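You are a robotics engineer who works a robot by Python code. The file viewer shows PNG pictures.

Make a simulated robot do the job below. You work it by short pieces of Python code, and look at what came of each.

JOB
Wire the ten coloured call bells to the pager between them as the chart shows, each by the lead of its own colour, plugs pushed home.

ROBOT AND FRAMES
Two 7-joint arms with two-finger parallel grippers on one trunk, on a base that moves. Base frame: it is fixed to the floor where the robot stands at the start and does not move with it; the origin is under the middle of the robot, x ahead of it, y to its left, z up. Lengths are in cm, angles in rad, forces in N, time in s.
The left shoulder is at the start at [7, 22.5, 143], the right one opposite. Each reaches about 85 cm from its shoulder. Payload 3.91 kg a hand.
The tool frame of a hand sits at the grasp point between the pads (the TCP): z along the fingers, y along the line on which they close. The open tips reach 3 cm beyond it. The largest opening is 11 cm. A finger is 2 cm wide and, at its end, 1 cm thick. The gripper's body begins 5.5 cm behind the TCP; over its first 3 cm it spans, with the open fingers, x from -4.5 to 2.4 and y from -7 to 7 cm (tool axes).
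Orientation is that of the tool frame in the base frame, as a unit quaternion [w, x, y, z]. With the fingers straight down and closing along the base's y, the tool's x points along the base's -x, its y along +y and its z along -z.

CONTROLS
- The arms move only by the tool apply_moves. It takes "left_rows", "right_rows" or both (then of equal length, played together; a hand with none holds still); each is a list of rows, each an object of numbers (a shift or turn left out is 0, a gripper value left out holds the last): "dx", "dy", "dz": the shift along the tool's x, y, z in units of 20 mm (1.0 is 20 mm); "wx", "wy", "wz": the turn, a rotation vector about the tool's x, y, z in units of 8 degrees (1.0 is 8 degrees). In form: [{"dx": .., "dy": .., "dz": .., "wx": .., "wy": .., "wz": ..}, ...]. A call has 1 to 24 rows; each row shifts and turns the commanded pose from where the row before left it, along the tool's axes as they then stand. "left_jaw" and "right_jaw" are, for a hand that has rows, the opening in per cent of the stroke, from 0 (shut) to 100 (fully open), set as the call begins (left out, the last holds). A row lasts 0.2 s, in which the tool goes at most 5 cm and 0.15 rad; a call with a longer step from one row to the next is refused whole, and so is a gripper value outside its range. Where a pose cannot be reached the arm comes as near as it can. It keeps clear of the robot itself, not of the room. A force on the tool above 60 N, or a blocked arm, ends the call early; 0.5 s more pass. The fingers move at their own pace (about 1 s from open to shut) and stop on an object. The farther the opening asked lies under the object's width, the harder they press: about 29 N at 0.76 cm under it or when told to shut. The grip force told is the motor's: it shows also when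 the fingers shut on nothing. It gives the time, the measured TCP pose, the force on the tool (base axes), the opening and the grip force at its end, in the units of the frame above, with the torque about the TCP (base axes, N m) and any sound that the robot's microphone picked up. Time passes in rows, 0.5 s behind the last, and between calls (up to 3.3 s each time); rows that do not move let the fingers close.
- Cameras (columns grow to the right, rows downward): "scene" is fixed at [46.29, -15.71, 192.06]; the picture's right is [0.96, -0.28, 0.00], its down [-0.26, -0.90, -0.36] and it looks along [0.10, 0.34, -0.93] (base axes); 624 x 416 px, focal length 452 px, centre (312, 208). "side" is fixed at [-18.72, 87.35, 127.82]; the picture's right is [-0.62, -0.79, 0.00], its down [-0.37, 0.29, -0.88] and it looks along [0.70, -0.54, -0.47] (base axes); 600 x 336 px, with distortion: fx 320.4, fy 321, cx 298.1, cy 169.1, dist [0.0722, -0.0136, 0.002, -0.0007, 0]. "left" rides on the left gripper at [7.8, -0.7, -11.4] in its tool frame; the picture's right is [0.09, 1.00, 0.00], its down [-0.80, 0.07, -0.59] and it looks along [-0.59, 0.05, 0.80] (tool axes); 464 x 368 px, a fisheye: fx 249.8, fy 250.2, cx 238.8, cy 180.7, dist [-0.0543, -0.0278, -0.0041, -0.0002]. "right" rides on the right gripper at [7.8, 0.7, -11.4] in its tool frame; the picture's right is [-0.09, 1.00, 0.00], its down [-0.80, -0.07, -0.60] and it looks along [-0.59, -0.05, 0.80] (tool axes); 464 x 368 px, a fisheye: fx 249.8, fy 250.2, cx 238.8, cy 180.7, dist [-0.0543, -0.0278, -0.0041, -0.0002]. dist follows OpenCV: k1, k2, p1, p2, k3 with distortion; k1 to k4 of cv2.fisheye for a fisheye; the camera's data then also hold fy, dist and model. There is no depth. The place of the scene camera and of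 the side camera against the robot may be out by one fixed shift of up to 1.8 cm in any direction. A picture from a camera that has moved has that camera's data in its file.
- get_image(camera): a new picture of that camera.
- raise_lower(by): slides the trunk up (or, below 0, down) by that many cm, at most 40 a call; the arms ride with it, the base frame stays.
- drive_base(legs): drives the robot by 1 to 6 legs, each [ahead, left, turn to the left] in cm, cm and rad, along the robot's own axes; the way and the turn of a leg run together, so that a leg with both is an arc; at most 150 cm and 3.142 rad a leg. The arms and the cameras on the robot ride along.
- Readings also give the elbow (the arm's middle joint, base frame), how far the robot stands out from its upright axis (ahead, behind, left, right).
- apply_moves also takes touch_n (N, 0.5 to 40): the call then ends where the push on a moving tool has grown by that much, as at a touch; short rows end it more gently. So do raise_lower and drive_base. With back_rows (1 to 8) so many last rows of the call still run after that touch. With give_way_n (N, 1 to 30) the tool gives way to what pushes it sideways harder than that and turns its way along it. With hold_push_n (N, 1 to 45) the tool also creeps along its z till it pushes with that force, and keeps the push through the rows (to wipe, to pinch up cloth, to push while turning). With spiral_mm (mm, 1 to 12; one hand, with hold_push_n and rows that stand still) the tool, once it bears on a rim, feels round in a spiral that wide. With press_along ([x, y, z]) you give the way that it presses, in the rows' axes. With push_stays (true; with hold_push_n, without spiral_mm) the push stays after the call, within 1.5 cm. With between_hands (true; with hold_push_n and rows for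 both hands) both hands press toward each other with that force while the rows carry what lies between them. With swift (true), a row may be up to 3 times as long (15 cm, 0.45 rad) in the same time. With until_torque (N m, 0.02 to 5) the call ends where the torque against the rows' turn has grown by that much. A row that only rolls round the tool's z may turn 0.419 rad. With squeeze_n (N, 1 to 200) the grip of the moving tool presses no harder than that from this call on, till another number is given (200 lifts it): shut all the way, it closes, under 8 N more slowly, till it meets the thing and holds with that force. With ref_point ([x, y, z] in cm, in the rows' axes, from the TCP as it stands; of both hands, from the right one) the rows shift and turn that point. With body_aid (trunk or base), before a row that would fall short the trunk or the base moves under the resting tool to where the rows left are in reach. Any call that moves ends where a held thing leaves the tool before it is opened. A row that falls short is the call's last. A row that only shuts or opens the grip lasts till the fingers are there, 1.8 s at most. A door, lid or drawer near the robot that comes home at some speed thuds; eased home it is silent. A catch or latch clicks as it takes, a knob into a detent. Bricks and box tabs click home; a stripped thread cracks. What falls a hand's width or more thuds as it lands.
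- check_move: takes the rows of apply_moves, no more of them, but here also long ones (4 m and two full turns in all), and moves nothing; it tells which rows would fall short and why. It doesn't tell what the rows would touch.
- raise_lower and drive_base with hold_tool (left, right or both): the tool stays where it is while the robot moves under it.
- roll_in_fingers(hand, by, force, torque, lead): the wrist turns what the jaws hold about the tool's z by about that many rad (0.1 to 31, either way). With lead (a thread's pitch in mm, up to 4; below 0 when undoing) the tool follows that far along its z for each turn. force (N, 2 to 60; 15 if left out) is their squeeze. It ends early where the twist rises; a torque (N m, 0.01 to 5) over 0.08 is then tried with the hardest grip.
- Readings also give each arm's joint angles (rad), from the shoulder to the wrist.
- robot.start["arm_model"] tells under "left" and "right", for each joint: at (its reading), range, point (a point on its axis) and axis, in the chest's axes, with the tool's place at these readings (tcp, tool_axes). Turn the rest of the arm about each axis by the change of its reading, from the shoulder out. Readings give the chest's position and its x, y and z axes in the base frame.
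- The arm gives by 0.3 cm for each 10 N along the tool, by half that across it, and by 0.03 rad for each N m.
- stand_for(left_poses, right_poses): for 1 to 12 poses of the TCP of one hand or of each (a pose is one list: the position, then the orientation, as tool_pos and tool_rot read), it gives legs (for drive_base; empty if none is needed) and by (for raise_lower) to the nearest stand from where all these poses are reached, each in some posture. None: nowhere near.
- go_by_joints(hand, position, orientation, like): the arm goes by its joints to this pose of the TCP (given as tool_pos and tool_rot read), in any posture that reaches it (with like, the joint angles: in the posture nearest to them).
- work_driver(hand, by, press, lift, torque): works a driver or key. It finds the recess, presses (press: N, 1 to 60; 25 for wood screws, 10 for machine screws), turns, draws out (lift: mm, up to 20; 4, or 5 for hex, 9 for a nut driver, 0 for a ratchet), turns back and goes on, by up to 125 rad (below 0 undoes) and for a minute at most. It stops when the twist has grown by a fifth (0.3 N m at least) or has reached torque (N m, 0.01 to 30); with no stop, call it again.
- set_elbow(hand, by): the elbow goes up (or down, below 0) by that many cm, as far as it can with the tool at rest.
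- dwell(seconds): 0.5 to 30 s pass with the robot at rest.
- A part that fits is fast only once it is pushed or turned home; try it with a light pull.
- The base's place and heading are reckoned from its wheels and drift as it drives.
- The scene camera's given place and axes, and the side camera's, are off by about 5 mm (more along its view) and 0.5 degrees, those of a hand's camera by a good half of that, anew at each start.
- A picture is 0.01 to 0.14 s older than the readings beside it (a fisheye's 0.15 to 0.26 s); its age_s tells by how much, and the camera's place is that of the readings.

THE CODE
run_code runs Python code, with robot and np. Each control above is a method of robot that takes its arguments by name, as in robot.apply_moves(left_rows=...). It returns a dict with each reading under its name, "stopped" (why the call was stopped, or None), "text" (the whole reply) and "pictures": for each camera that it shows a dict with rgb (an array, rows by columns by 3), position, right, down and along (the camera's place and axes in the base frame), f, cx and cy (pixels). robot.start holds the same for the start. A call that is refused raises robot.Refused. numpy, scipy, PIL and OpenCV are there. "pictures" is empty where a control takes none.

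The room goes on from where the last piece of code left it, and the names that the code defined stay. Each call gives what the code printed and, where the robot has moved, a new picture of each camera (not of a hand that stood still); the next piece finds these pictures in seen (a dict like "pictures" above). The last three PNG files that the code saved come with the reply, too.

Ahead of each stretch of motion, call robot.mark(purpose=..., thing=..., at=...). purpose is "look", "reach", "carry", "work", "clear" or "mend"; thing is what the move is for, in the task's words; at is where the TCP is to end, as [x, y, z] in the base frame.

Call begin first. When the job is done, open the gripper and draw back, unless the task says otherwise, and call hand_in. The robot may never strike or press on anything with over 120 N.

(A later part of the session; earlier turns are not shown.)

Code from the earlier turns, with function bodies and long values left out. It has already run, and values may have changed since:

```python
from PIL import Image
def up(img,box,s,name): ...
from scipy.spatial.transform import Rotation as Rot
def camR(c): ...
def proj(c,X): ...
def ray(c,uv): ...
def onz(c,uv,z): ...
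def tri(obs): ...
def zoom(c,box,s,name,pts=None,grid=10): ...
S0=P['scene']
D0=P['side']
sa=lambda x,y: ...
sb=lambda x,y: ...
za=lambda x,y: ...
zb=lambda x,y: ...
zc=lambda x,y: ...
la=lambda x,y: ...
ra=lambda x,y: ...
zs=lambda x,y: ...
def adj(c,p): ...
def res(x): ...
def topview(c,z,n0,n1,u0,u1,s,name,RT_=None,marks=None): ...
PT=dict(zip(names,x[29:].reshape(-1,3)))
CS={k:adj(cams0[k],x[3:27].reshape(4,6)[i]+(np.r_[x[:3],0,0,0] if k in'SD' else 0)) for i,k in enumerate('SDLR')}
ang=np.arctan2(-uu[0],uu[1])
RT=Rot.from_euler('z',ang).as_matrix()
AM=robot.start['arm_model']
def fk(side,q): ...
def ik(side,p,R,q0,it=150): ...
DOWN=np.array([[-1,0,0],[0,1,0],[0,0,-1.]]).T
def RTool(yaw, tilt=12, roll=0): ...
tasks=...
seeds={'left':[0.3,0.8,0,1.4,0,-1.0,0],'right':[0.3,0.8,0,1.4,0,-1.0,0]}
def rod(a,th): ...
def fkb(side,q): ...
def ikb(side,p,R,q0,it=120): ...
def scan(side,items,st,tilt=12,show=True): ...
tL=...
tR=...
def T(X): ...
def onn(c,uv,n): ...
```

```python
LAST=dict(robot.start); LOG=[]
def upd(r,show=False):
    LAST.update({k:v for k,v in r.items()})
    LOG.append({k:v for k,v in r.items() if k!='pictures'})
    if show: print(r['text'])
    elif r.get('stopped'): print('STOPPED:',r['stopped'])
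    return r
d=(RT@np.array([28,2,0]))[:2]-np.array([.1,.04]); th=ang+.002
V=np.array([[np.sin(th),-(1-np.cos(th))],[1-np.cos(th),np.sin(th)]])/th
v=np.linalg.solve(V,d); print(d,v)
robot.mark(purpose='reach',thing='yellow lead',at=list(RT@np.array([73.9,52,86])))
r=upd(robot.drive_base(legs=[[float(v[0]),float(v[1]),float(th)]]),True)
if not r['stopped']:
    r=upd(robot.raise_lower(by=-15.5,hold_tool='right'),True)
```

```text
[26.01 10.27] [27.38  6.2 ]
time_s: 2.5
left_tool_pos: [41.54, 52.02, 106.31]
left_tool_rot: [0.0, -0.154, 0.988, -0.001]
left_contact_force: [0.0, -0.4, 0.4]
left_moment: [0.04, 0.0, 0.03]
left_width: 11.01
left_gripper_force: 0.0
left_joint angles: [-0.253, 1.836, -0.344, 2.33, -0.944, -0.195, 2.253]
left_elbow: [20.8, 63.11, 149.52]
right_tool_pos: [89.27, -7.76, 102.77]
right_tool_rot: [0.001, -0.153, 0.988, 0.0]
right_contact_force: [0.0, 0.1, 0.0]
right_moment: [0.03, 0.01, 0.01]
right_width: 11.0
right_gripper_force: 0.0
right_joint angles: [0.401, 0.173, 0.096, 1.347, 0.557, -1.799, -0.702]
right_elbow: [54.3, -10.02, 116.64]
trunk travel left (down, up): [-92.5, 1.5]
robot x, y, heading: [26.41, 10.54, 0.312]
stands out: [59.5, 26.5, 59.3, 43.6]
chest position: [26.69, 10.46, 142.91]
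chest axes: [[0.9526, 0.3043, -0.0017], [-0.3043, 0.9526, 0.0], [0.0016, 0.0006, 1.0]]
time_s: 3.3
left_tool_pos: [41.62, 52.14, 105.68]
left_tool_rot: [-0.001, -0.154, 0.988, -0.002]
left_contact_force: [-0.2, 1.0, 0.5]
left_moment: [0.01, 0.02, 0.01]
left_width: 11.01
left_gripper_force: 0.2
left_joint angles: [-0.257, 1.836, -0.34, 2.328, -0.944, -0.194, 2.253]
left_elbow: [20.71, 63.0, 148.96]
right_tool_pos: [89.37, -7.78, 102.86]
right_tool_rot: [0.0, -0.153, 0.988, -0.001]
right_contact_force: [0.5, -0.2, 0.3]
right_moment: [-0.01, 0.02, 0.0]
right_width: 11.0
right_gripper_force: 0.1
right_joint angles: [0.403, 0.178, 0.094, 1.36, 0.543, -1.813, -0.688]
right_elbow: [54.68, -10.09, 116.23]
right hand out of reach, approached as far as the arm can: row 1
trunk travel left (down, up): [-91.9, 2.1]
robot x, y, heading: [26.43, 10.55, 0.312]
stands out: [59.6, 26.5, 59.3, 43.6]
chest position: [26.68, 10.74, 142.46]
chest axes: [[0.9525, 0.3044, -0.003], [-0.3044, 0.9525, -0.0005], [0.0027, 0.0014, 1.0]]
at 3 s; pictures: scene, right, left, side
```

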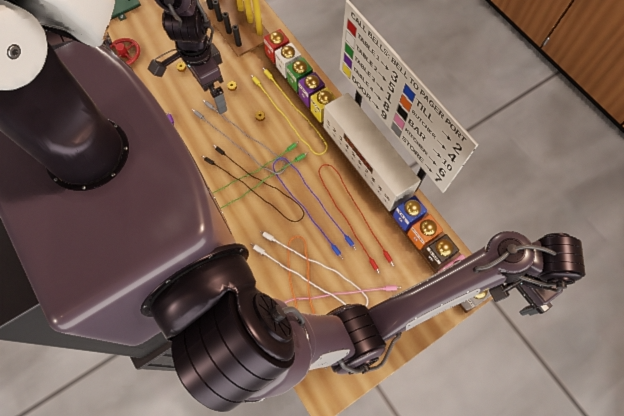

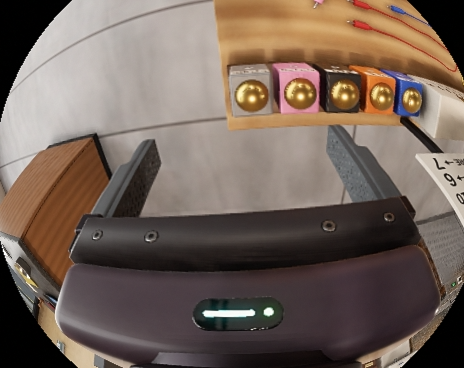

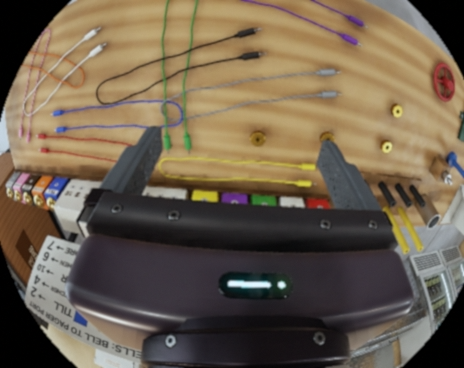

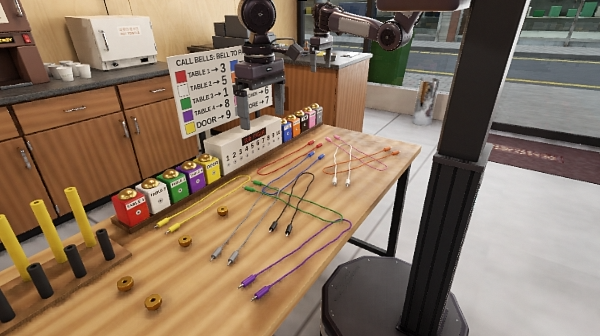

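```python
def q2R(q): return Rot.from_quat([q[1],q[2],q[3],q[0]]).as_matrix()
def R2q(R):
    x,y,z,w=Rot.from_matrix(R).as_quat(); return [float(w),float(x),float(y),float(z)]
def pose(side,r=None):
    r=r or LAST
    return RT.T@np.array(r[side+'_tool_pos']), RT.T@q2R(r[side+'_tool_rot'])
def rows_of(p0,R0,poses):
    rows=[]; p,R=p0,R0
    for p1,R1 in poses:
        d=R.T@(np.array(p1)-p)/2; w=Rot.from_matrix(R.T@R1).as_rotvec()/np.radians(8)
        rows.append(dict(dx=float(d[0]),dy=float(d[1]),dz=float(d[2]),wx=float(w[0]),wy=float(w[1]),wz=float(w[2]))); p,R=np.array(p1),R1
    return rows
p,R=pose('right'); print(p,pose('left')[0])
r=robot.check_move(right_rows=rows_of(p,R,[(p+[0,0,k],R) for k in range(1,16)])); print(r)
r=robot.check_move(right_rows=rows_of(p,R,[(p+[-k*2,0,0],R) for k in range(1,16)])); print(r['text'])
PIC1={k:seen[k] for k in seen}
for k in seen: print(k,{a:b for a,b in seen[k].items() if a!='rgb'})
```

```text
[ 82.92 -34.24 102.86] [ 55.35  37.25 105.68]
{'stopped': None, 'text': "right hand would fall short: row 4, 5, 6, 7, 8, 9, 10, 11, 12, 13, 14, 15 (row 4: the arm would meet the robot's body; short by 1.0 cm and 0.0 rad; another posture of the arm reaches the last pose; with body_aid the robot looks for a place from which the rows are in reach)", 'right hand would fall short': "row 4, 5, 6, 7, 8, 9, 10, 11, 12, 13, 14, 15 (row 4: the arm would meet the robot's body; short by 1.0 cm and 0.0 rad; another posture of the arm reaches the last pose; with body_aid the robot looks for a place from which the rows are in reach)", 'pictures': {}}
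right hand would fall short: row 4, 5, 6, 7, 8, 9, 10, 11, 12, 13, 14, 15 (row 4: the arm would meet the robot's body; short by 2.0 cm and 0.0 rad; another posture of the arm reaches the last pose; with body_aid the robot looks for a place from which the rows are in reach)
scene {'position': array([ 46.3 , -15.71, 192.06]), 'right': array([ 0.96, -0.28,  0.  ]), 'down': array([-0.26, -0.9 , -0.36]), 'along': array([ 0.1 ,  0.34, -0.93]), 'f': 451.8, 'cx': 312.0, 'cy': 208.0, 'age_s': 0.087}
right {'position': array([ 81.85,  -9.37, 114.06]), 'right': array([-0.22,  0.98, -0.  ]), 'down': array([0.79, 0.18, 0.59]), 'along': array([ 0.58,  0.13, -0.81]), 'f': 249.8, 'cx': 238.8, 'cy': 180.7, 'fy': 250.2, 'dist': array([-0.05, -0.03, -0.  , -0.  ]), 'model': 'fisheye', 'age_s': 0.227}
left {'position': array([ 34.41,  49.02, 117.1 ]), 'right': array([-0.39,  0.92, -0.  ]), 'down': array([0.74, 0.31, 0.59]), 'along': array([ 0.55,  0.23, -0.81]), 'f': 249.8, 'cx': 238.8, 'cy': 180.7, 'fy': 250.2, 'dist': array([-0.05, -0.03, -0.  , -0.  ]), 'model': 'fisheye', 'age_s': 0.193}
side {'position': array([-18.71,  87.35, 127.82]), 'right': array([-0.62, -0.79,  0.  ]), 'down': array([-0.37,  0.29, -0.88]), 'along': array([ 0.7 , -0.54, -0.47]), 'f': 320.4, 'cx': 298.1, 'cy': 169.1, 'fy': 321.0, 'dist': array([ 0.07, -0.01,  0.  , -0.  ,  0.  ]), 'model': 'radial', 'age_s': 0.073}
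at 3 s; pictures: scene, side
```

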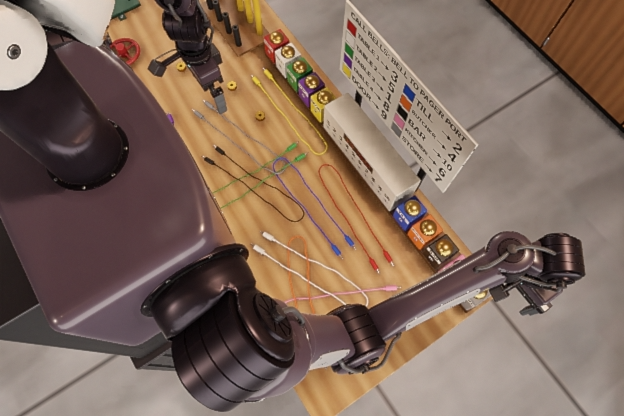

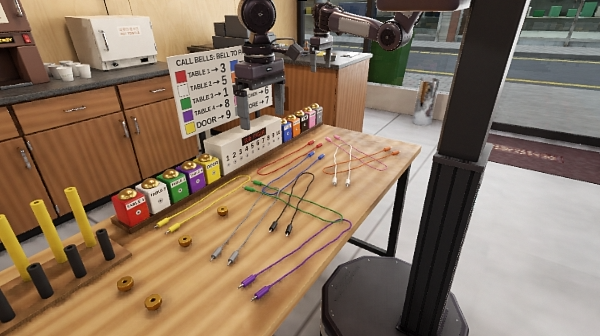

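```python
def bpose(p,R): return [float(a) for a in RT@np.array(p)]+R2q(RT@R)
def tp(it,dz=0,tilt=12):
    nm,n,u,yaw=it; return bpose([n,u,(81.2 if n==79.5 else 76.9)+dz],RTool(yaw,tilt))
for side,L in(('left',tL),('right',tR)):
    for it in L:
        r=robot.stand_for(**{side+'_poses':[tp(it),tp(it,8)]}); print(side,it,r['text'].replace('\n',' | '))
r=robot.stand_for(left_poses=[tp(i) for i in tL],right_poses=[tp(i) for i in tR]); print(r)
```

```text
left ('yel', 73.9, 53.4, 90) legs: [] | by: -20.0
left ('pur', 41.3, 56.6, 80) legs: [] | by: -10.0
left ('grn', 70.5, 28, 0) legs: [] | by: -10.0
left ('wht', 50.5, 8.8, 112) legs: [] | by: 0.0
left ('wht2', 46.5, 7.1, 112) legs: [] | by: 0.0
left ('red1', 73.9, -13.7, -95) legs: [] | by: -40.0
left ('red2', 69.6, -13.2, -95) legs: [] | by: -30.0
left ('blu', 68, -4.4, -90) legs: [] | by: -20.0
left ('bRed', 79.5, 57.3, 0) legs: [[7.5, 7.5, 0.0]] | by: -10.0
left ('p9', 79.5, 1.5, 0) legs: [] | by: -20.0
right ('blu', 63.6, -4.4, -90) legs: [] | by: -10.0
right ('org', 41.5, -23.1, -113) legs: [] | by: 0.0
right ('pnk', 67.7, -24.9, -25) legs: [] | by: -10.0
right ('bP', 79.5, -27, 0) legs: [] | by: -10.0
right ('p4', 79.5, 16.5, 0) legs: [[7.5, 7.5, 0.0]] | by: -20.0
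right ('p6', 79.5, 10.5, 0) legs: [[7.5, 7.5, 0.0]] | by: -10.0
{'stopped': None, 'text': 'legs: [[7.5, 0.0, 0.0]]\nby: -10.0', 'legs': [[7.5, 0.0, 0.0]], 'by': -10.0, 'pictures': {}}
at 3 s; pictures: scene, side
```

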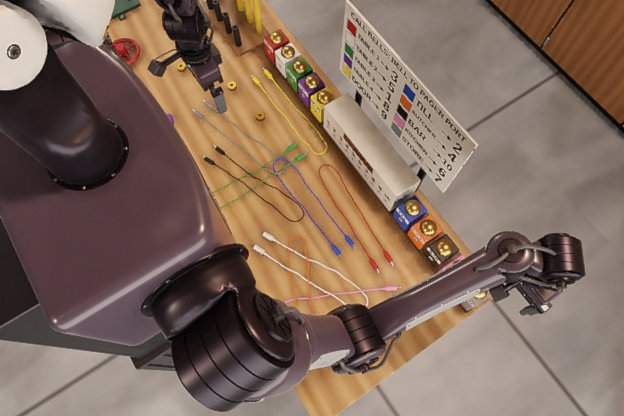

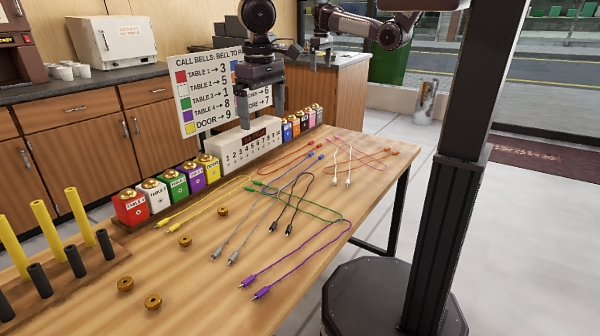

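```python
print(T([26.43,10.55,0]))
def reach_some(side,p,R):
    p0,R0=pose(side)
    r=robot.check_move(**{side+'_rows':rows_of(p0,R0,[(p,R)])}); t=r['text']
    if 'fall short' not in t: return 'Y'
    if 'another posture of the arm reaches' in t: return 'y'
    return '-'
for st in [(28.4,2.1,122),(28.4,2.1,127),(28.4,2.1,132),(32,2,127),(32,2,131),(35,2,132)]:
    off=np.array([28.4-st[0],2.1-st[1],142.5-st[2]]); s=''
    for side,L in(('left',tL),('right',tR)):
        for nm,n,u,yaw in L:
            z=81.2 if n==79.5 else 76.9
            s+=' '+nm+':'+''.join(reach_some(side,np.array([n,u,z+dz])+off,RTool(yaw)) for dz in(0,10))
        s+=' |'
    print(st,s)
```

```text
[28.38  2.13  0.  ]
(28.4, 2.1, 122)  yel:Yy pur:YY grn:YY wht:yy wht2:yy red1:YY red2:YY blu:YY bRed:YY p9:YY | blu:yy org:y- pnk:yy bP:Yy p4:yy p6:yy |
(28.4, 2.1, 127)  yel:Yy pur:YY grn:YY wht:yy wht2:yy red1:YY red2:YY blu:YY bRed:YY p9:YY | blu:yy org:y- pnk:Yy bP:Yy p4:-y p6:yy |
(28.4, 2.1, 132)  yel:YY pur:YY grn:YY wht:yy wht2:yy red1:-Y red2:YY blu:YY bRed:YY p9:YY | blu:yy org:yy pnk:yy bP:YY p4:-y p6:yy |
(32, 2, 127)  yel:Yy pur:YY grn:YY wht:yy wht2:y- red1:YY red2:YY blu:YY bRed:YY p9:YY | blu:yy org:y- pnk:yy bP:Yy p4:yy p6:yy |
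(32, 2, 131)  yel:YY pur:YY grn:YY wht:yy wht2:yy red1:YY red2:YY blu:YY bRed:YY p9:YY | blu:yy org:yy pnk:yy bP:YY p4:-y p6:yy |
(35, 2, 132)  yel:YY pur:YY grn:YY wht:yy wht2:yy red1:YY red2:YY blu:YY bRed:YY p9:YY | blu:yy org:yy pnk:yy bP:yY p4:yy p6:yy |
at 3 s; pictures: scene, side
```

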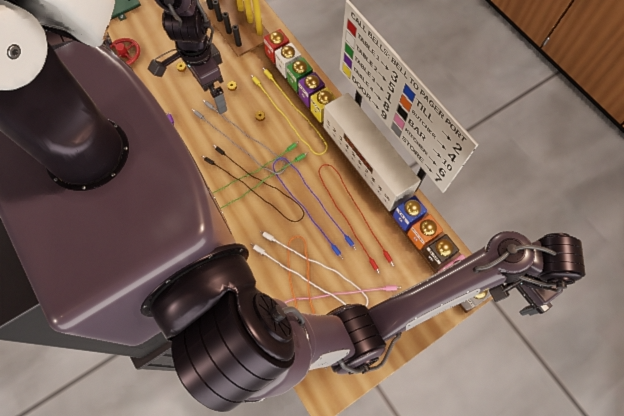

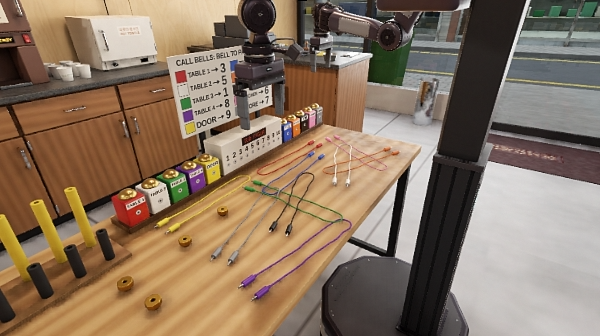

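```python
from scipy.special import comb
def yaw_of(R):
    y=R[:,1]; return np.degrees(np.arctan2(-y[0],y[1]))
def bez(Pc,t):
    Pc=np.array(Pc,float); n=len(Pc)-1; t=np.atleast_1d(t)[:,None]
    return sum(comb(n,i)*t**i*(1-t)**(n-i)*Pc[i] for i in range(n+1))
def sstep(x):
    x=np.clip(x,0,1); return x*x*(3-2*x)
def curve(p0,R0,ctrl,R1,turn=(0,1),dyaw=None,step=3.6,wstep=.125,N=None,ramp=.25):
    """Bezier from p0 over ctrl (last is the goal); turn between the given shares of the way."""
    t=np.linspace(0,1,401); Pp=bez([p0]+list(ctrl),t); L=np.r_[0,np.cumsum(np.linalg.norm(np.diff(Pp,axis=0),axis=1))]
    s=L/max(L[-1],1e-9) if L[-1]>1e-6 else t
    if dyaw is None: dyaw=yaw_of(R1)-yaw_of(R0)
    Rz=lambda a:Rot.from_euler('z',a,degrees=True).as_matrix()
    rv=Rot.from_matrix(R0.T@Rz(-dyaw)@R1).as_rotvec()
    g=np.clip((s-turn[0])/(turn[1]-turn[0]),0,1); g=.6*g+.4*sstep(g)
    A=np.hypot(np.radians(dyaw),np.linalg.norm(rv))
    cost=np.r_[0,np.cumsum(np.maximum(np.diff(L)/step,np.diff(g)*A/wstep)+1e-9)]
    if N is None: N=int(np.clip(np.ceil(cost[-1]/(1-ramp)),2,24))
    tt=np.linspace(0,1,1001); rp=min(ramp,max(.02,1-cost[-1]/N)); v=np.minimum(1,np.minimum(tt,1-tt)/rp+.12); c=np.r_[0,np.cumsum(v[1:])]; c=c/c[-1]
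    out=[]
    for k in range(1,N+1):
        ck=np.interp(k/N,tt,c)*cost[-1]; p=np.array([np.interp(ck,cost,Pp[:,j]) for j in range(3)]); gk=np.interp(ck,cost,g)
        out.append((p,Rz(dyaw*gk)@R0@Rot.from_rotvec(rv*gk).as_matrix()))
    return out
def maxstep(rows): return max(2*np.linalg.norm([r.get(k,0) for k in('dx','dy','dz')]) for r in rows),max(np.radians(8)*np.linalg.norm([r.get(k,0) for k in('wx','wy','wz')]) for r in rows)
def chk(**kw):
    t=robot.check_move(**kw)['text']; print('check:',t[:600]); return 'fall short' not in t
pl,Rl=pose('left'); pr,Rr=pose('right')
cl=curve(pl,Rl,[[73.3,52.6,99.5]],RTool(90),N=17)
cr=curve(pr,Rr,[[75,-36,101],[60,-34,104]],RTool(-70),turn=(0,.7),N=17)
rl=rows_of(pl,Rl,cl); rr=rows_of(pr,Rr,cr); print(maxstep(rl),maxstep(rr))
chk(left_rows=rl); chk(right_rows=rr)
```

```text
(np.float64(1.7664173524021003), np.float64(0.11532886960351109)) (np.float64(2.8255606311708723), np.float64(0.1081801856000152))
check: left hand would fall short: row 15 (row 15: joint 5, 7 at its end (1 is at the shoulder); short by 0.7 cm and 0.052 rad; another posture of the arm reaches the last pose; with body_aid the robot looks for a place from which the rows are in reach)
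check: right hand would fall short: row 3, 4, 5, 6, 7, 8, 9, 10, 11, 12, 13 (row 3: the arm would meet the robot's body; short by 0.5 cm and 0.035 rad; another posture of the arm reaches the last pose; with body_aid the robot looks for a place from which the rows are in reach)
at 3 s; pictures: scene, side
```

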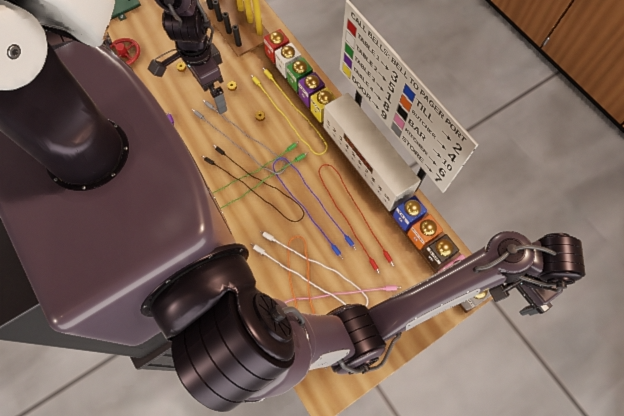

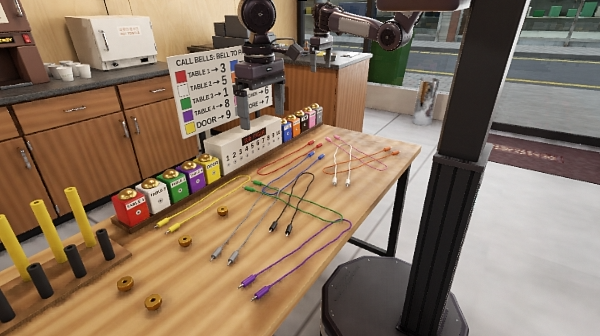

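```python
def chest():
    return RT.T@np.array(LAST['chest position']), RT.T@np.array(LAST['chest axes']).T
def family(side,p,R,n=40,seed=0):
    c,C=chest(); rng=np.random.default_rng(seed); rg=np.array(AM[side]['range'])
    q0=np.array([0.3,0.6,-.5,1.4,0,-1.3,0])+rng.normal(size=(n,7))*[.5,.5,.7,.3,.7,.3,1.5]
    q,e,mg,pts=ikb(side,np.tile(C.T@(np.array(p)-c),(n,1)),np.tile(C.T@R,(n,1,1)),np.clip(q0,rg[:,0],rg[:,1]),it=70)
    ok=np.where(e<.005)[0]; ok=ok[np.argsort(-mg[ok])]; out=[]
    for i in ok:
        if all(abs(q[i]-o).max()>.2 for o in out):
            out.append(q[i]); print(q[i],round(mg[i],2),c+C@pts[i,3])
    return out
fl=family('left',[73.3,52.6,99.5],RTool(90)); print()
fr=family('right',[58,-33,103],RTool(-70))
```

```text
[ 0.14  0.27  0.41  1.5   0.   -1.64  1.12] 0.37 [ 40.81  33.45 114.31]
[ 0.14  0.28  0.36  1.49  0.22 -1.64  0.95] 0.37 [ 40.89  33.62 114.38]
[ 0.15  0.26  0.48  1.49 -0.3  -1.64  1.36] 0.37 [ 41.14  33.39 114.36]
[ 0.15  0.29  0.3   1.47  0.45 -1.64  0.77] 0.36 [ 41.26  33.89 114.55]
[ 0.19  0.27  0.55  1.44 -0.7  -1.65  1.67] 0.36 [ 42.21  33.75 114.73]
[ 0.18  0.31  0.24  1.43  0.74 -1.65  0.54] 0.36 [ 42.13  34.27 114.88]
[ 0.22  0.28  0.58  1.4  -0.9  -1.65  1.84] 0.36 [ 42.99  34.16 115.08]
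[ 1.59  1.1  -2.21  1.37 -1.02 -0.07 -2.84] 0.16 [ 50.05  50.73 141.58]
[ 1.41  1.14 -1.94  1.35 -1.1  -0.16 -2.91] 0.09 [ 48.83  51.25 139.53]

[-0.53  0.38 -0.    2.27  0.87 -1.73  0.58] 0.25 [ 23.09 -31.63 117.44]
[-0.55  0.29  0.07  2.28  0.67 -1.71  0.67] 0.23 [ 22.2  -29.24 116.93]
[-0.44 -0.13  0.47  2.29 -0.49 -1.69  1.24] 0.23 [ 24.12 -17.26 114.74]
[-0.55  0.17  0.17  2.29  0.37 -1.69  0.81] 0.22 [ 21.55 -25.85 116.32]
[-0.5  -0.04  0.37  2.3  -0.22 -1.68  1.1 ] 0.22 [ 22.58 -19.84 115.24]
[-0.54  0.08  0.25  2.3   0.12 -1.68  0.93] 0.22 [ 21.61 -23.26 115.87]
[ 0.63  1.43 -1.13  2.22 -1.31 -0.59 -2.75] 0.15 [ 39.66 -49.76 138.11]
at 3 s; pictures: none, as the robot has not moved
```

```python
def trace(side,q1):
    c,C=chest(); q0=np.array(LAST[side+'_joint angles']); qs=q0+np.linspace(0,1,7)[:,None]*(np.array(q1)-q0)
    pp,RR,pts,_=fkb(side,qs)
    for i in range(7): print(c+C@pp[i],(C@RR[i])[:,2],'wrist',c+C@pts[i,5],'elbow',c+C@pts[i,3])
trace('left',fl[2]); print(); 
fr=family('right',[62,-36,103],RTool(-70)); trace('right',fr[0])
```

```text
[ 54.94  37.15 105.88] [ 0. -0. -1.] wrist [ 54.93  37.18 124.88] elbow [ 38.64  53.8  148.99]
[ 69.2   37.02 108.52] [ 0.43 -0.   -0.91] wrist [ 61.12  37.06 125.71] elbow [ 36.84  54.67 141.82]
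[ 79.27  41.17 113.89] [ 0.68  0.14 -0.72] wrist [ 66.27  38.57 127.49] elbow [ 36.02  53.63 134.49]
[ 83.53  48.51 117.44] [ 0.72  0.36 -0.6 ] wrist [ 69.89  41.63 128.74] elbow [ 36.2   50.75 127.59]
[ 82.52  55.47 115.85] [ 0.56  0.53 -0.64] wrist [ 71.96  45.39 128.02] elbow [ 37.28  46.22 121.65]
[ 78.33  57.77 108.87] [ 0.29  0.5  -0.82] wrist [ 72.9   48.33 124.44] elbow [ 39.04  40.31 117.12]
[73.3 52.6 99.5] [-0.    0.21 -0.98] wrist [ 73.29  48.64 118.08] elbow [ 41.14  33.39 114.36]

[-0.35  0.04  0.37  2.16 -0.03 -1.72  0.93] 0.29 [ 26.89 -22.38 113.68]
[-0.37  0.11  0.29  2.16  0.18 -1.72  0.82] 0.28 [ 26.43 -24.25 114.02]
[-0.32 -0.02  0.44  2.16 -0.25 -1.72  1.05] 0.28 [ 27.74 -20.58 113.38]
[-0.38  0.23  0.18  2.15  0.52 -1.74  0.64] 0.27 [ 26.43 -27.46 114.65]
[-0.25 -0.1   0.55  2.15 -0.55 -1.74  1.21] 0.27 [ 29.52 -18.28 113.04]
[-0.37  0.31  0.11  2.14  0.73 -1.76  0.53] 0.25 [ 26.86 -29.6  115.15]
[ 0.8   1.42 -1.24  2.08 -1.29 -0.51 -2.88] 0.13 [ 40.5  -49.67 138.44]
[ 82.46 -34.2  102.91] [ 0. -0. -1.] wrist [ 82.43 -34.17 121.91] elbow [ 48.75 -25.77 116.13]
[ 79.51 -34.04 101.69] [ 0.01 -0.01 -1.  ] wrist [ 79.24 -33.76 120.68] elbow [ 45.37 -25.21 114.56]
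[ 76.29 -34.14 100.93] [ 0.03 -0.03 -1.  ] wrist [ 75.77 -33.48 119.91] elbow [ 41.81 -24.65 113.43]
[ 72.87 -34.45 100.66] [ 0.04 -0.06 -1.  ] wrist [ 72.09 -33.27 119.61] elbow [ 38.12 -24.09 112.77]
[ 69.29 -34.92 100.91] [ 0.05 -0.1  -0.99] wrist [ 68.29 -33.05 119.79] elbow [ 34.36 -23.52 112.59]
[ 65.64 -35.46 101.69] [ 0.06 -0.14 -0.99] wrist [ 64.44 -32.75 120.46] elbow [ 30.59 -22.95 112.9 ]
[ 62. -36. 103.] [ 0.07 -0.2  -0.98] wrist [ 60.65 -32.28 121.58] elbow [ 26.89 -22.38 113.68]
at 3 s; pictures: none, as the robot has not moved
```

```python
def B(p): return [float(a) for a in RT@np.array(p,float)]
def gbj(side,p,R,like=None):
    kw=dict(hand=side,position=B(p),orientation=R2q(RT@R))
    if like is not None: kw['like']=[float(a) for a in like]
    return upd(robot.go_by_joints(**kw),True)
robot.mark(purpose='reach',thing='yellow lead, first plug',at=B([73.3,52.6,99.5]))
r=gbj('left',[73.3,52.6,99.5],RTool(90),fl[2])
robot.mark(purpose='reach',thing='blue lead (right hand to its waiting place)',at=B([62,-36,101.5]))
r=gbj('right',[62,-36,101.5],RTool(-70),fr[3])
print(pose('left'),pose('right'))
```

```text
time_s: 7.4
left_tool_pos: [54.37, 72.21, 99.6]
left_tool_rot: [-0.062, 0.802, -0.588, -0.082]
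left_contact_force: [0.2, -1.1, 0.6]
left_moment: [0.01, -0.01, -0.01]
left_width: 11.01
left_gripper_force: 0.0
left_joint angles: [0.143, 0.253, 0.504, 1.506, -0.356, -1.649, 1.386]
left_elbow: [29.05, 44.01, 114.0]
right_tool_pos: [89.38, -7.74, 102.62]
right_tool_rot: [0.0, -0.153, 0.988, -0.001]
right_contact_force: [-0.4, -0.1, -0.4]
right_moment: [0.02, 0.0, -0.02]
right_width: 11.0
right_gripper_force: 0.0
right_joint angles: [0.401, 0.178, 0.094, 1.363, 0.545, -1.815, -0.688]
right_elbow: [54.41, -10.08, 115.98]
trunk travel left (down, up): [-91.9, 2.1]
robot x, y, heading: [26.43, 10.55, 0.312]
stands out: [59.7, 26.5, 53.5, 43.5]
chest position: [26.8, 10.74, 142.27]
chest axes: [[0.9525, 0.3044, -0.0037], [-0.3044, 0.9525, -0.0004], [0.0034, 0.0015, 1.0]]
time_s: 10.5
left_tool_pos: [54.35, 72.17, 99.61]
left_tool_rot: [-0.061, 0.802, -0.589, -0.083]
left_contact_force: [0.2, 0.2, 0.3]
left_moment: [-0.03, -0.02, 0.0]
left_width: 11.01
left_gripper_force: 0.1
left_joint angles: [0.147, 0.257, 0.501, 1.501, -0.354, -1.649, 1.388]
left_elbow: [29.31, 44.1, 114.22]
right_tool_pos: [69.98, -15.72, 101.48]
right_tool_rot: [0.094, 0.44, 0.892, -0.048]
right_contact_force: [0.6, -0.2, -1.0]
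right_moment: [-0.02, 0.01, 0.03]
right_width: 11.0
right_gripper_force: 0.1
right_joint angles: [-0.393, 0.204, 0.178, 2.128, 0.541, -1.693, 0.613]
right_elbow: [32.87, -17.81, 114.31]
trunk travel left (down, up): [-91.9, 2.1]
robot x, y, heading: [26.43, 10.55, 0.312]
stands out: [52.2, 26.5, 53.5, 41.9]
chest position: [26.63, 10.6, 142.37]
chest axes: [[0.9525, 0.3044, -0.0024], [-0.3044, 0.9525, -0.0005], [0.0022, 0.0012, 1.0]]
(array([73.5 , 52.53, 99.61]), array([[-0.  , -1.  ,  0.  ],
       [-0.98,  0.  ,  0.2 ],
       [-0.2 , -0.  , -0.98]])) (array([ 62.04, -36.  , 101.48]), array([[-0.34,  0.94,  0.07],
       [ 0.92,  0.34, -0.2 ],
       [-0.21, -0.  , -0.98]]))
at 10 s; pictures: scene, right, left, side
```

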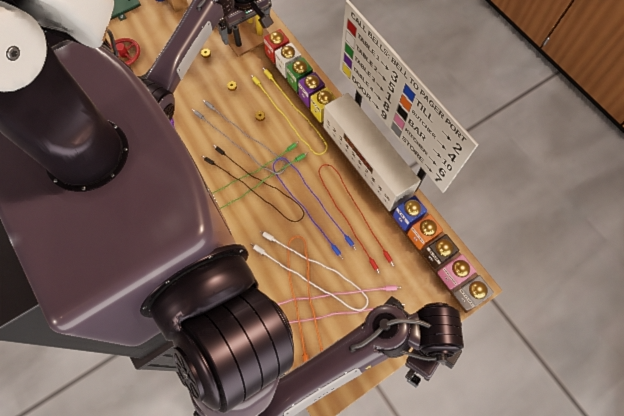

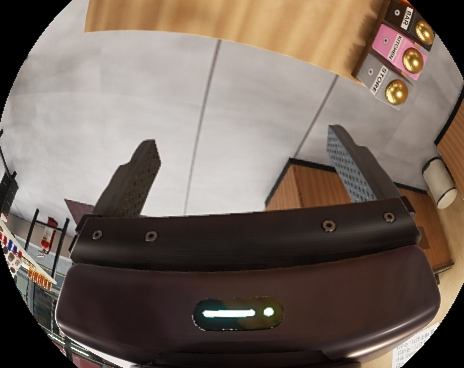

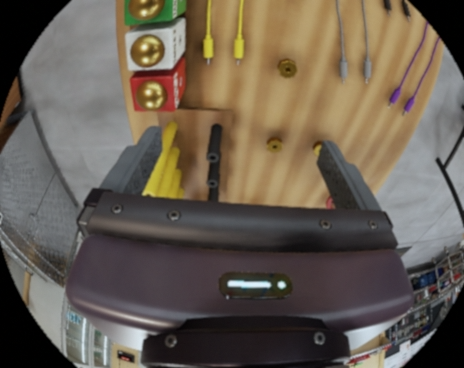

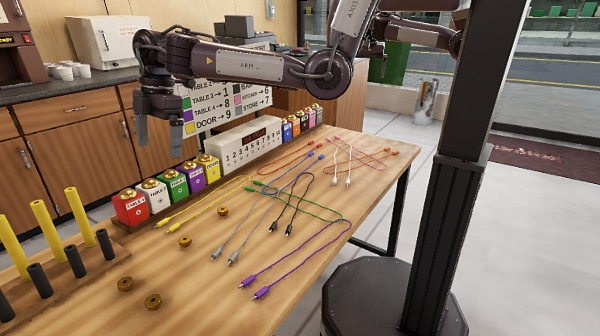

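```python
PIC2={k:seen[k] for k in seen}
pts=[PT[k] for k in PT]+[RT@np.array([81.5,u,78.63]) for u in(57.3,51,44.7,38.35)]
a=zoom(PIC2['left'],(110,0,440,170),4.4,None,pts=proj(PIC2['left'],pts),grid=20)
b=zoom(PIC1['left'],(0,0,440,220),3.3,None,pts=proj(PIC1['left'],pts),grid=20)
def stack(ims,name,horiz=False):
    if horiz:
        o=Image.new('RGB',(sum(i.width for i in ims),max(i.height for i in ims))); y=0
        for i in ims: o.paste(i,(y,0)); y+=i.width
    else:
        o=Image.new('RGB',(max(i.width for i in ims),sum(i.height for i in ims))); y=0
        for i in ims: o.paste(i,(0,y)); y+=i.height
    if name: o.save(name)
    return o
stack([a,b],'a.png')
a=zoom(PIC1['right'],(210,0,464,140),4.4,None,pts=proj(PIC1['right'],pts),grid=20)
b=zoom(PIC2['right'],(330,0,464,120),5,None,pts=proj(PIC2['right'],pts),grid=20)
stack([a,b],'b.png')
```

```text
at 10 s; pictures: a.png, b.png
```

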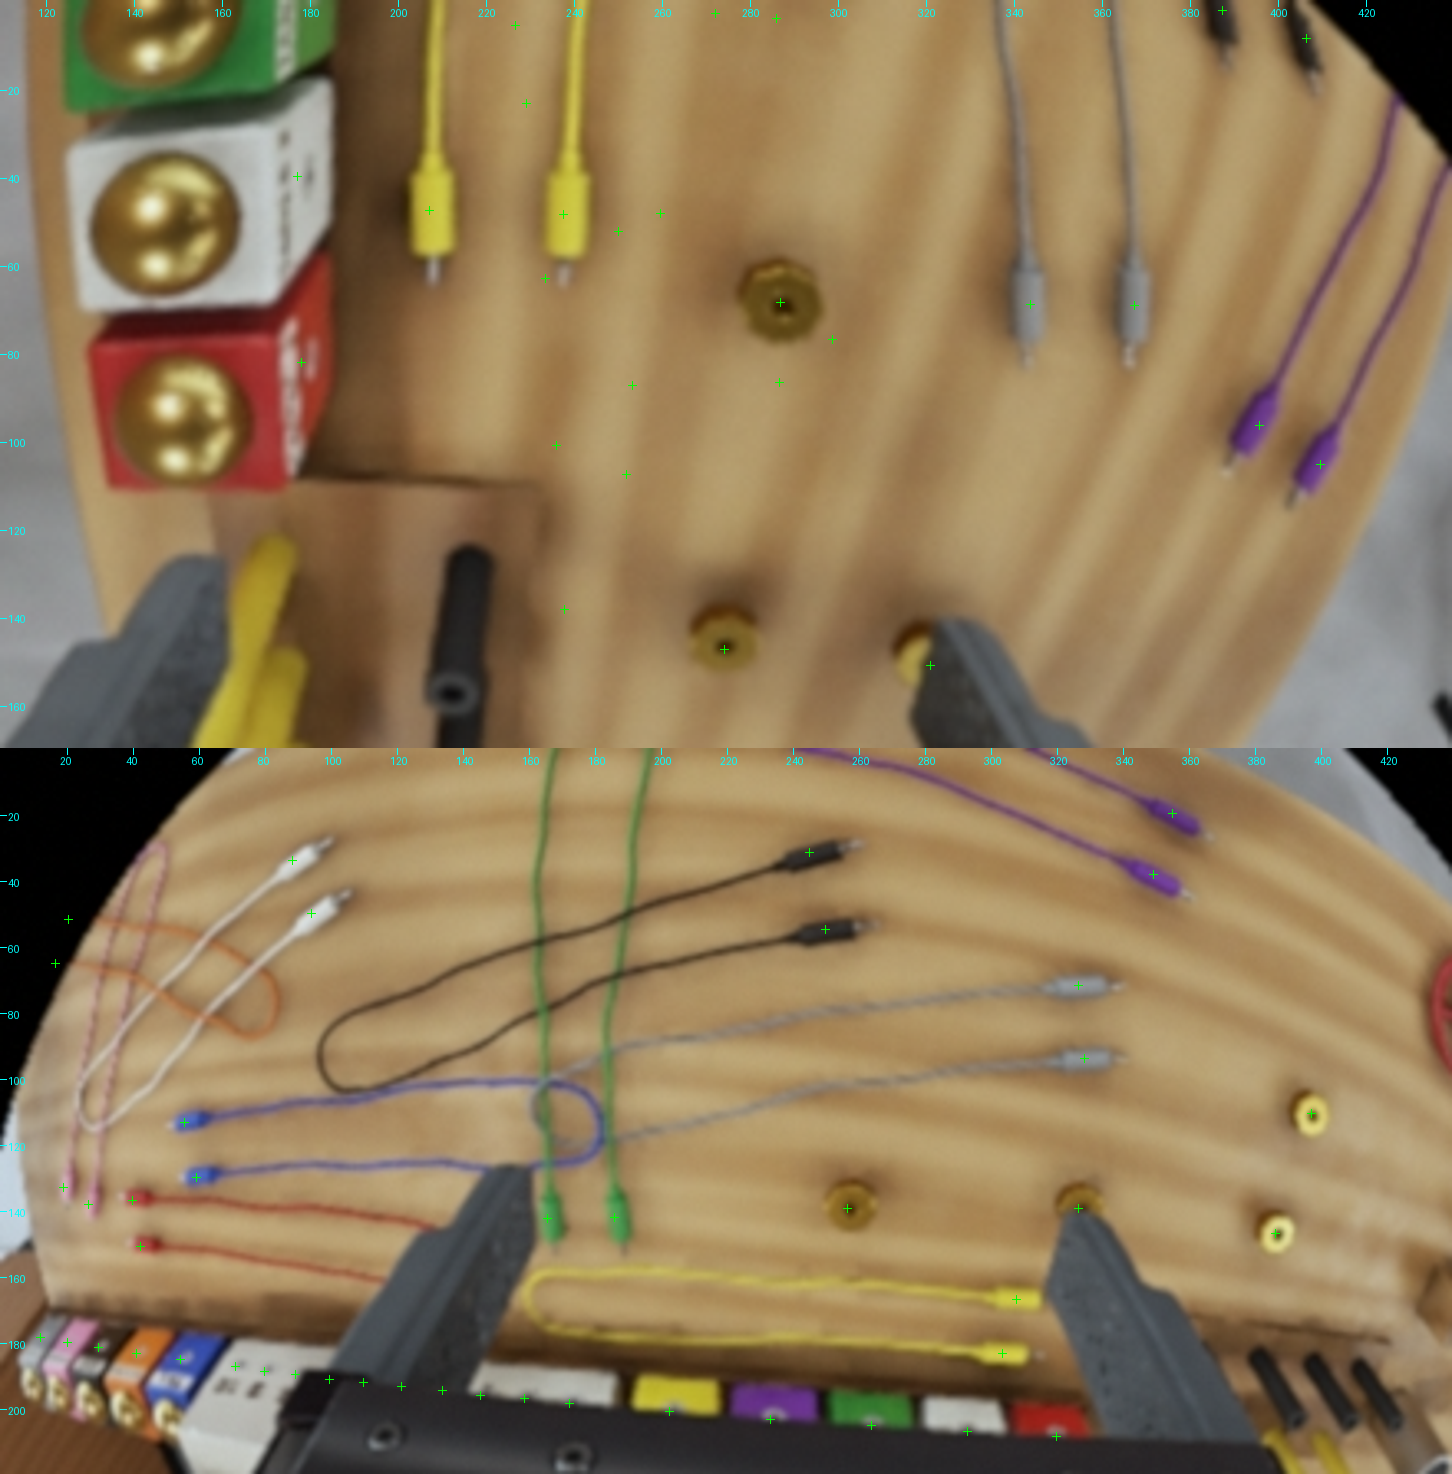

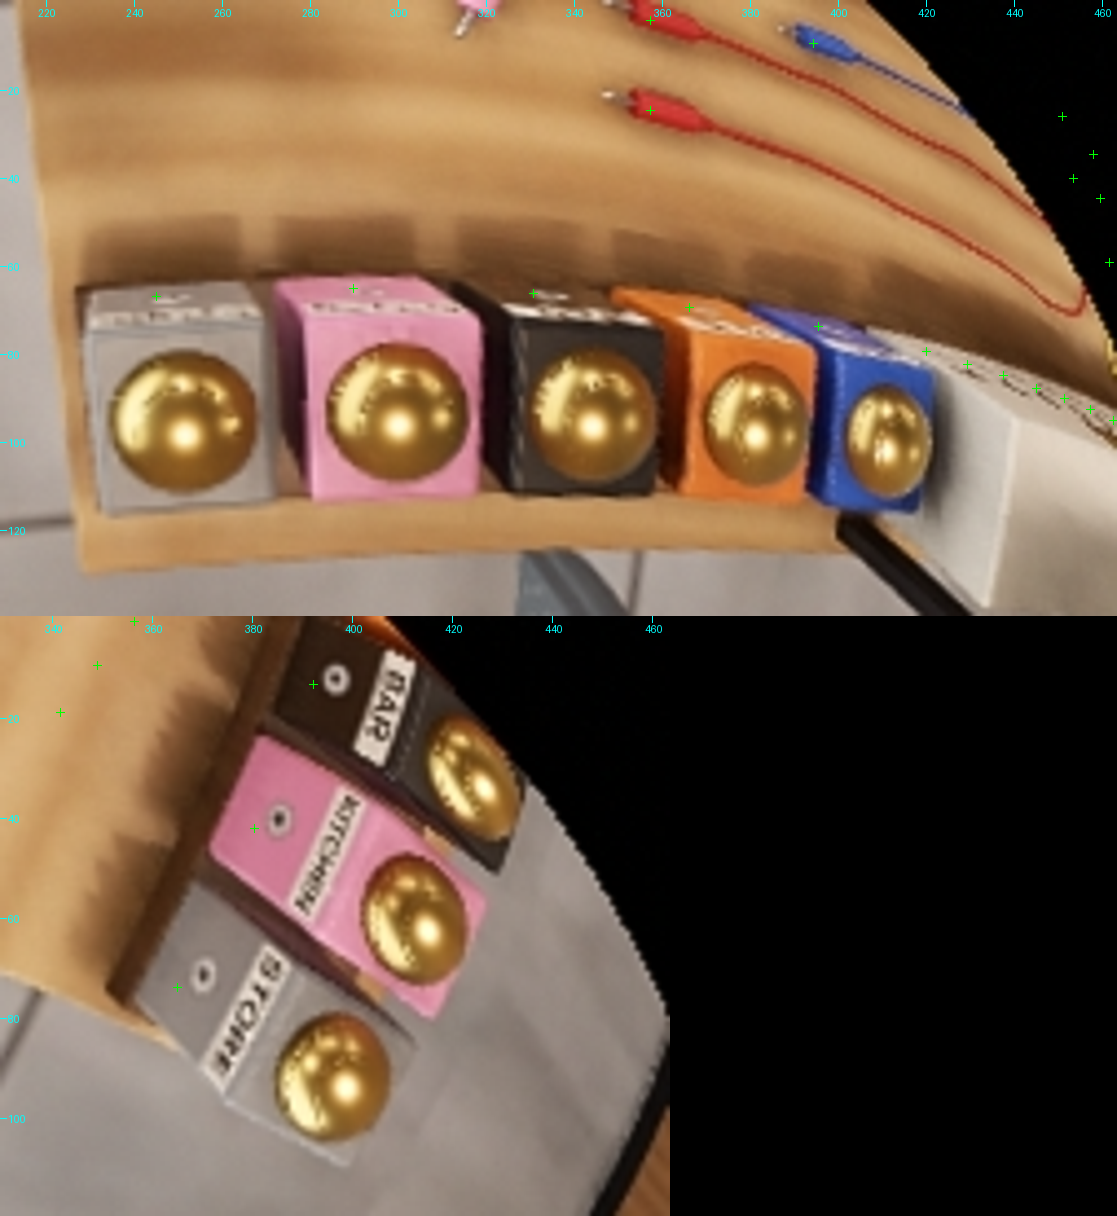

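```python
robot.mark(purpose='reach',thing='yellow lead, first plug',at=B([73.3,52.6,85]))
r=upd(robot.raise_lower(by=-14.7),True)
print(pose('left'),pose('right'))
```

```text
time_s: 12.8
left_tool_pos: [54.1, 72.24, 84.78]
left_tool_rot: [-0.062, 0.802, -0.588, -0.082]
left_contact_force: [0.9, 0.5, 1.1]
left_moment: [0.01, 0.0, 0.03]
left_width: 11.01
left_gripper_force: 0.1
left_joint angles: [0.147, 0.255, 0.499, 1.503, -0.347, -1.649, 1.382]
left_elbow: [29.13, 43.81, 99.59]
right_tool_pos: [69.83, -15.84, 86.9]
right_tool_rot: [0.094, 0.44, 0.892, -0.048]
right_contact_force: [-0.6, 0.0, -1.6]
right_moment: [0.0, 0.01, -0.02]
right_width: 11.0
right_gripper_force: 0.1
right_joint angles: [-0.394, 0.197, 0.187, 2.131, 0.513, -1.695, 0.628]
right_elbow: [32.99, -17.98, 100.07]
trunk travel left (down, up): [-77.2, 16.8]
robot x, y, heading: [26.43, 10.55, 0.312]
stands out: [52.2, 26.5, 53.5, 41.9]
chest position: [26.62, 10.61, 127.69]
chest axes: [[0.9525, 0.3044, -0.0022], [-0.3044, 0.9525, -0.0004], [0.002, 0.0011, 1.0]]
(array([73.29, 52.67, 84.78]), array([[ 0.  , -1.  ,  0.  ],
       [-0.98, -0.  ,  0.2 ],
       [-0.2 , -0.  , -0.98]])) (array([ 61.86, -36.07,  86.9 ]), array([[-0.34,  0.94,  0.07],
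       [ 0.92,  0.34, -0.2 ],
       [-0.21, -0.  , -0.98]]))
at 13 s; pictures: scene, right, left, side
```

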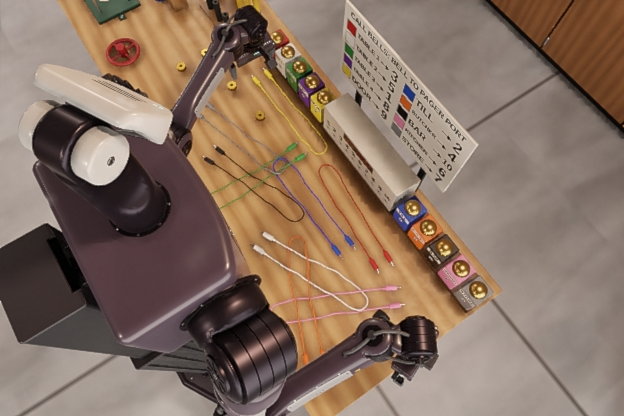

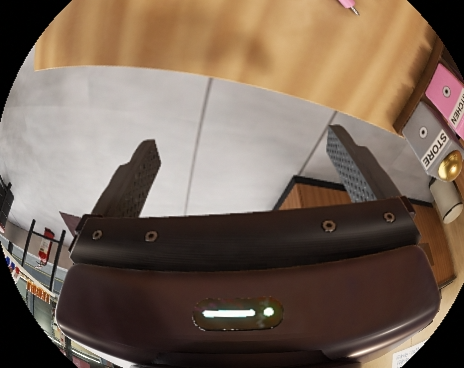

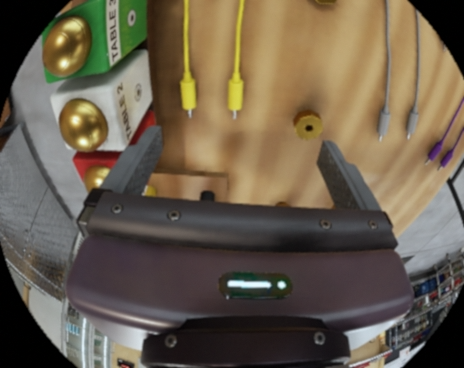

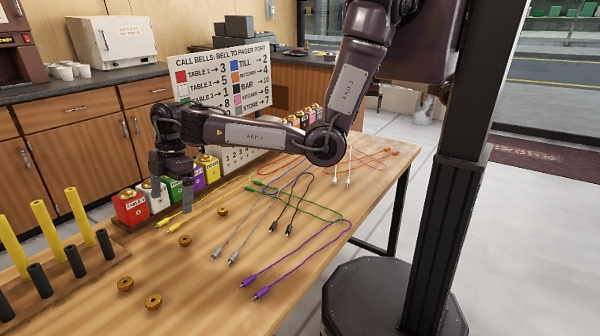

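```python
PIC3={k:seen[k] for k in seen}
zoom(PIC3['left'],(100,0,260,180),8,'a.png')
zoom(PIC3['left'],(280,90,464,200),8,'b.png')
a=zoom(PIC3['right'],(320,0,464,170),7,None); b=zoom(PIC3['right'],(120,120,180,190),7,None)
stack([a,b],'c.png',True)
```

```text
at 13 s; pictures: a.png, b.png, c.png
```

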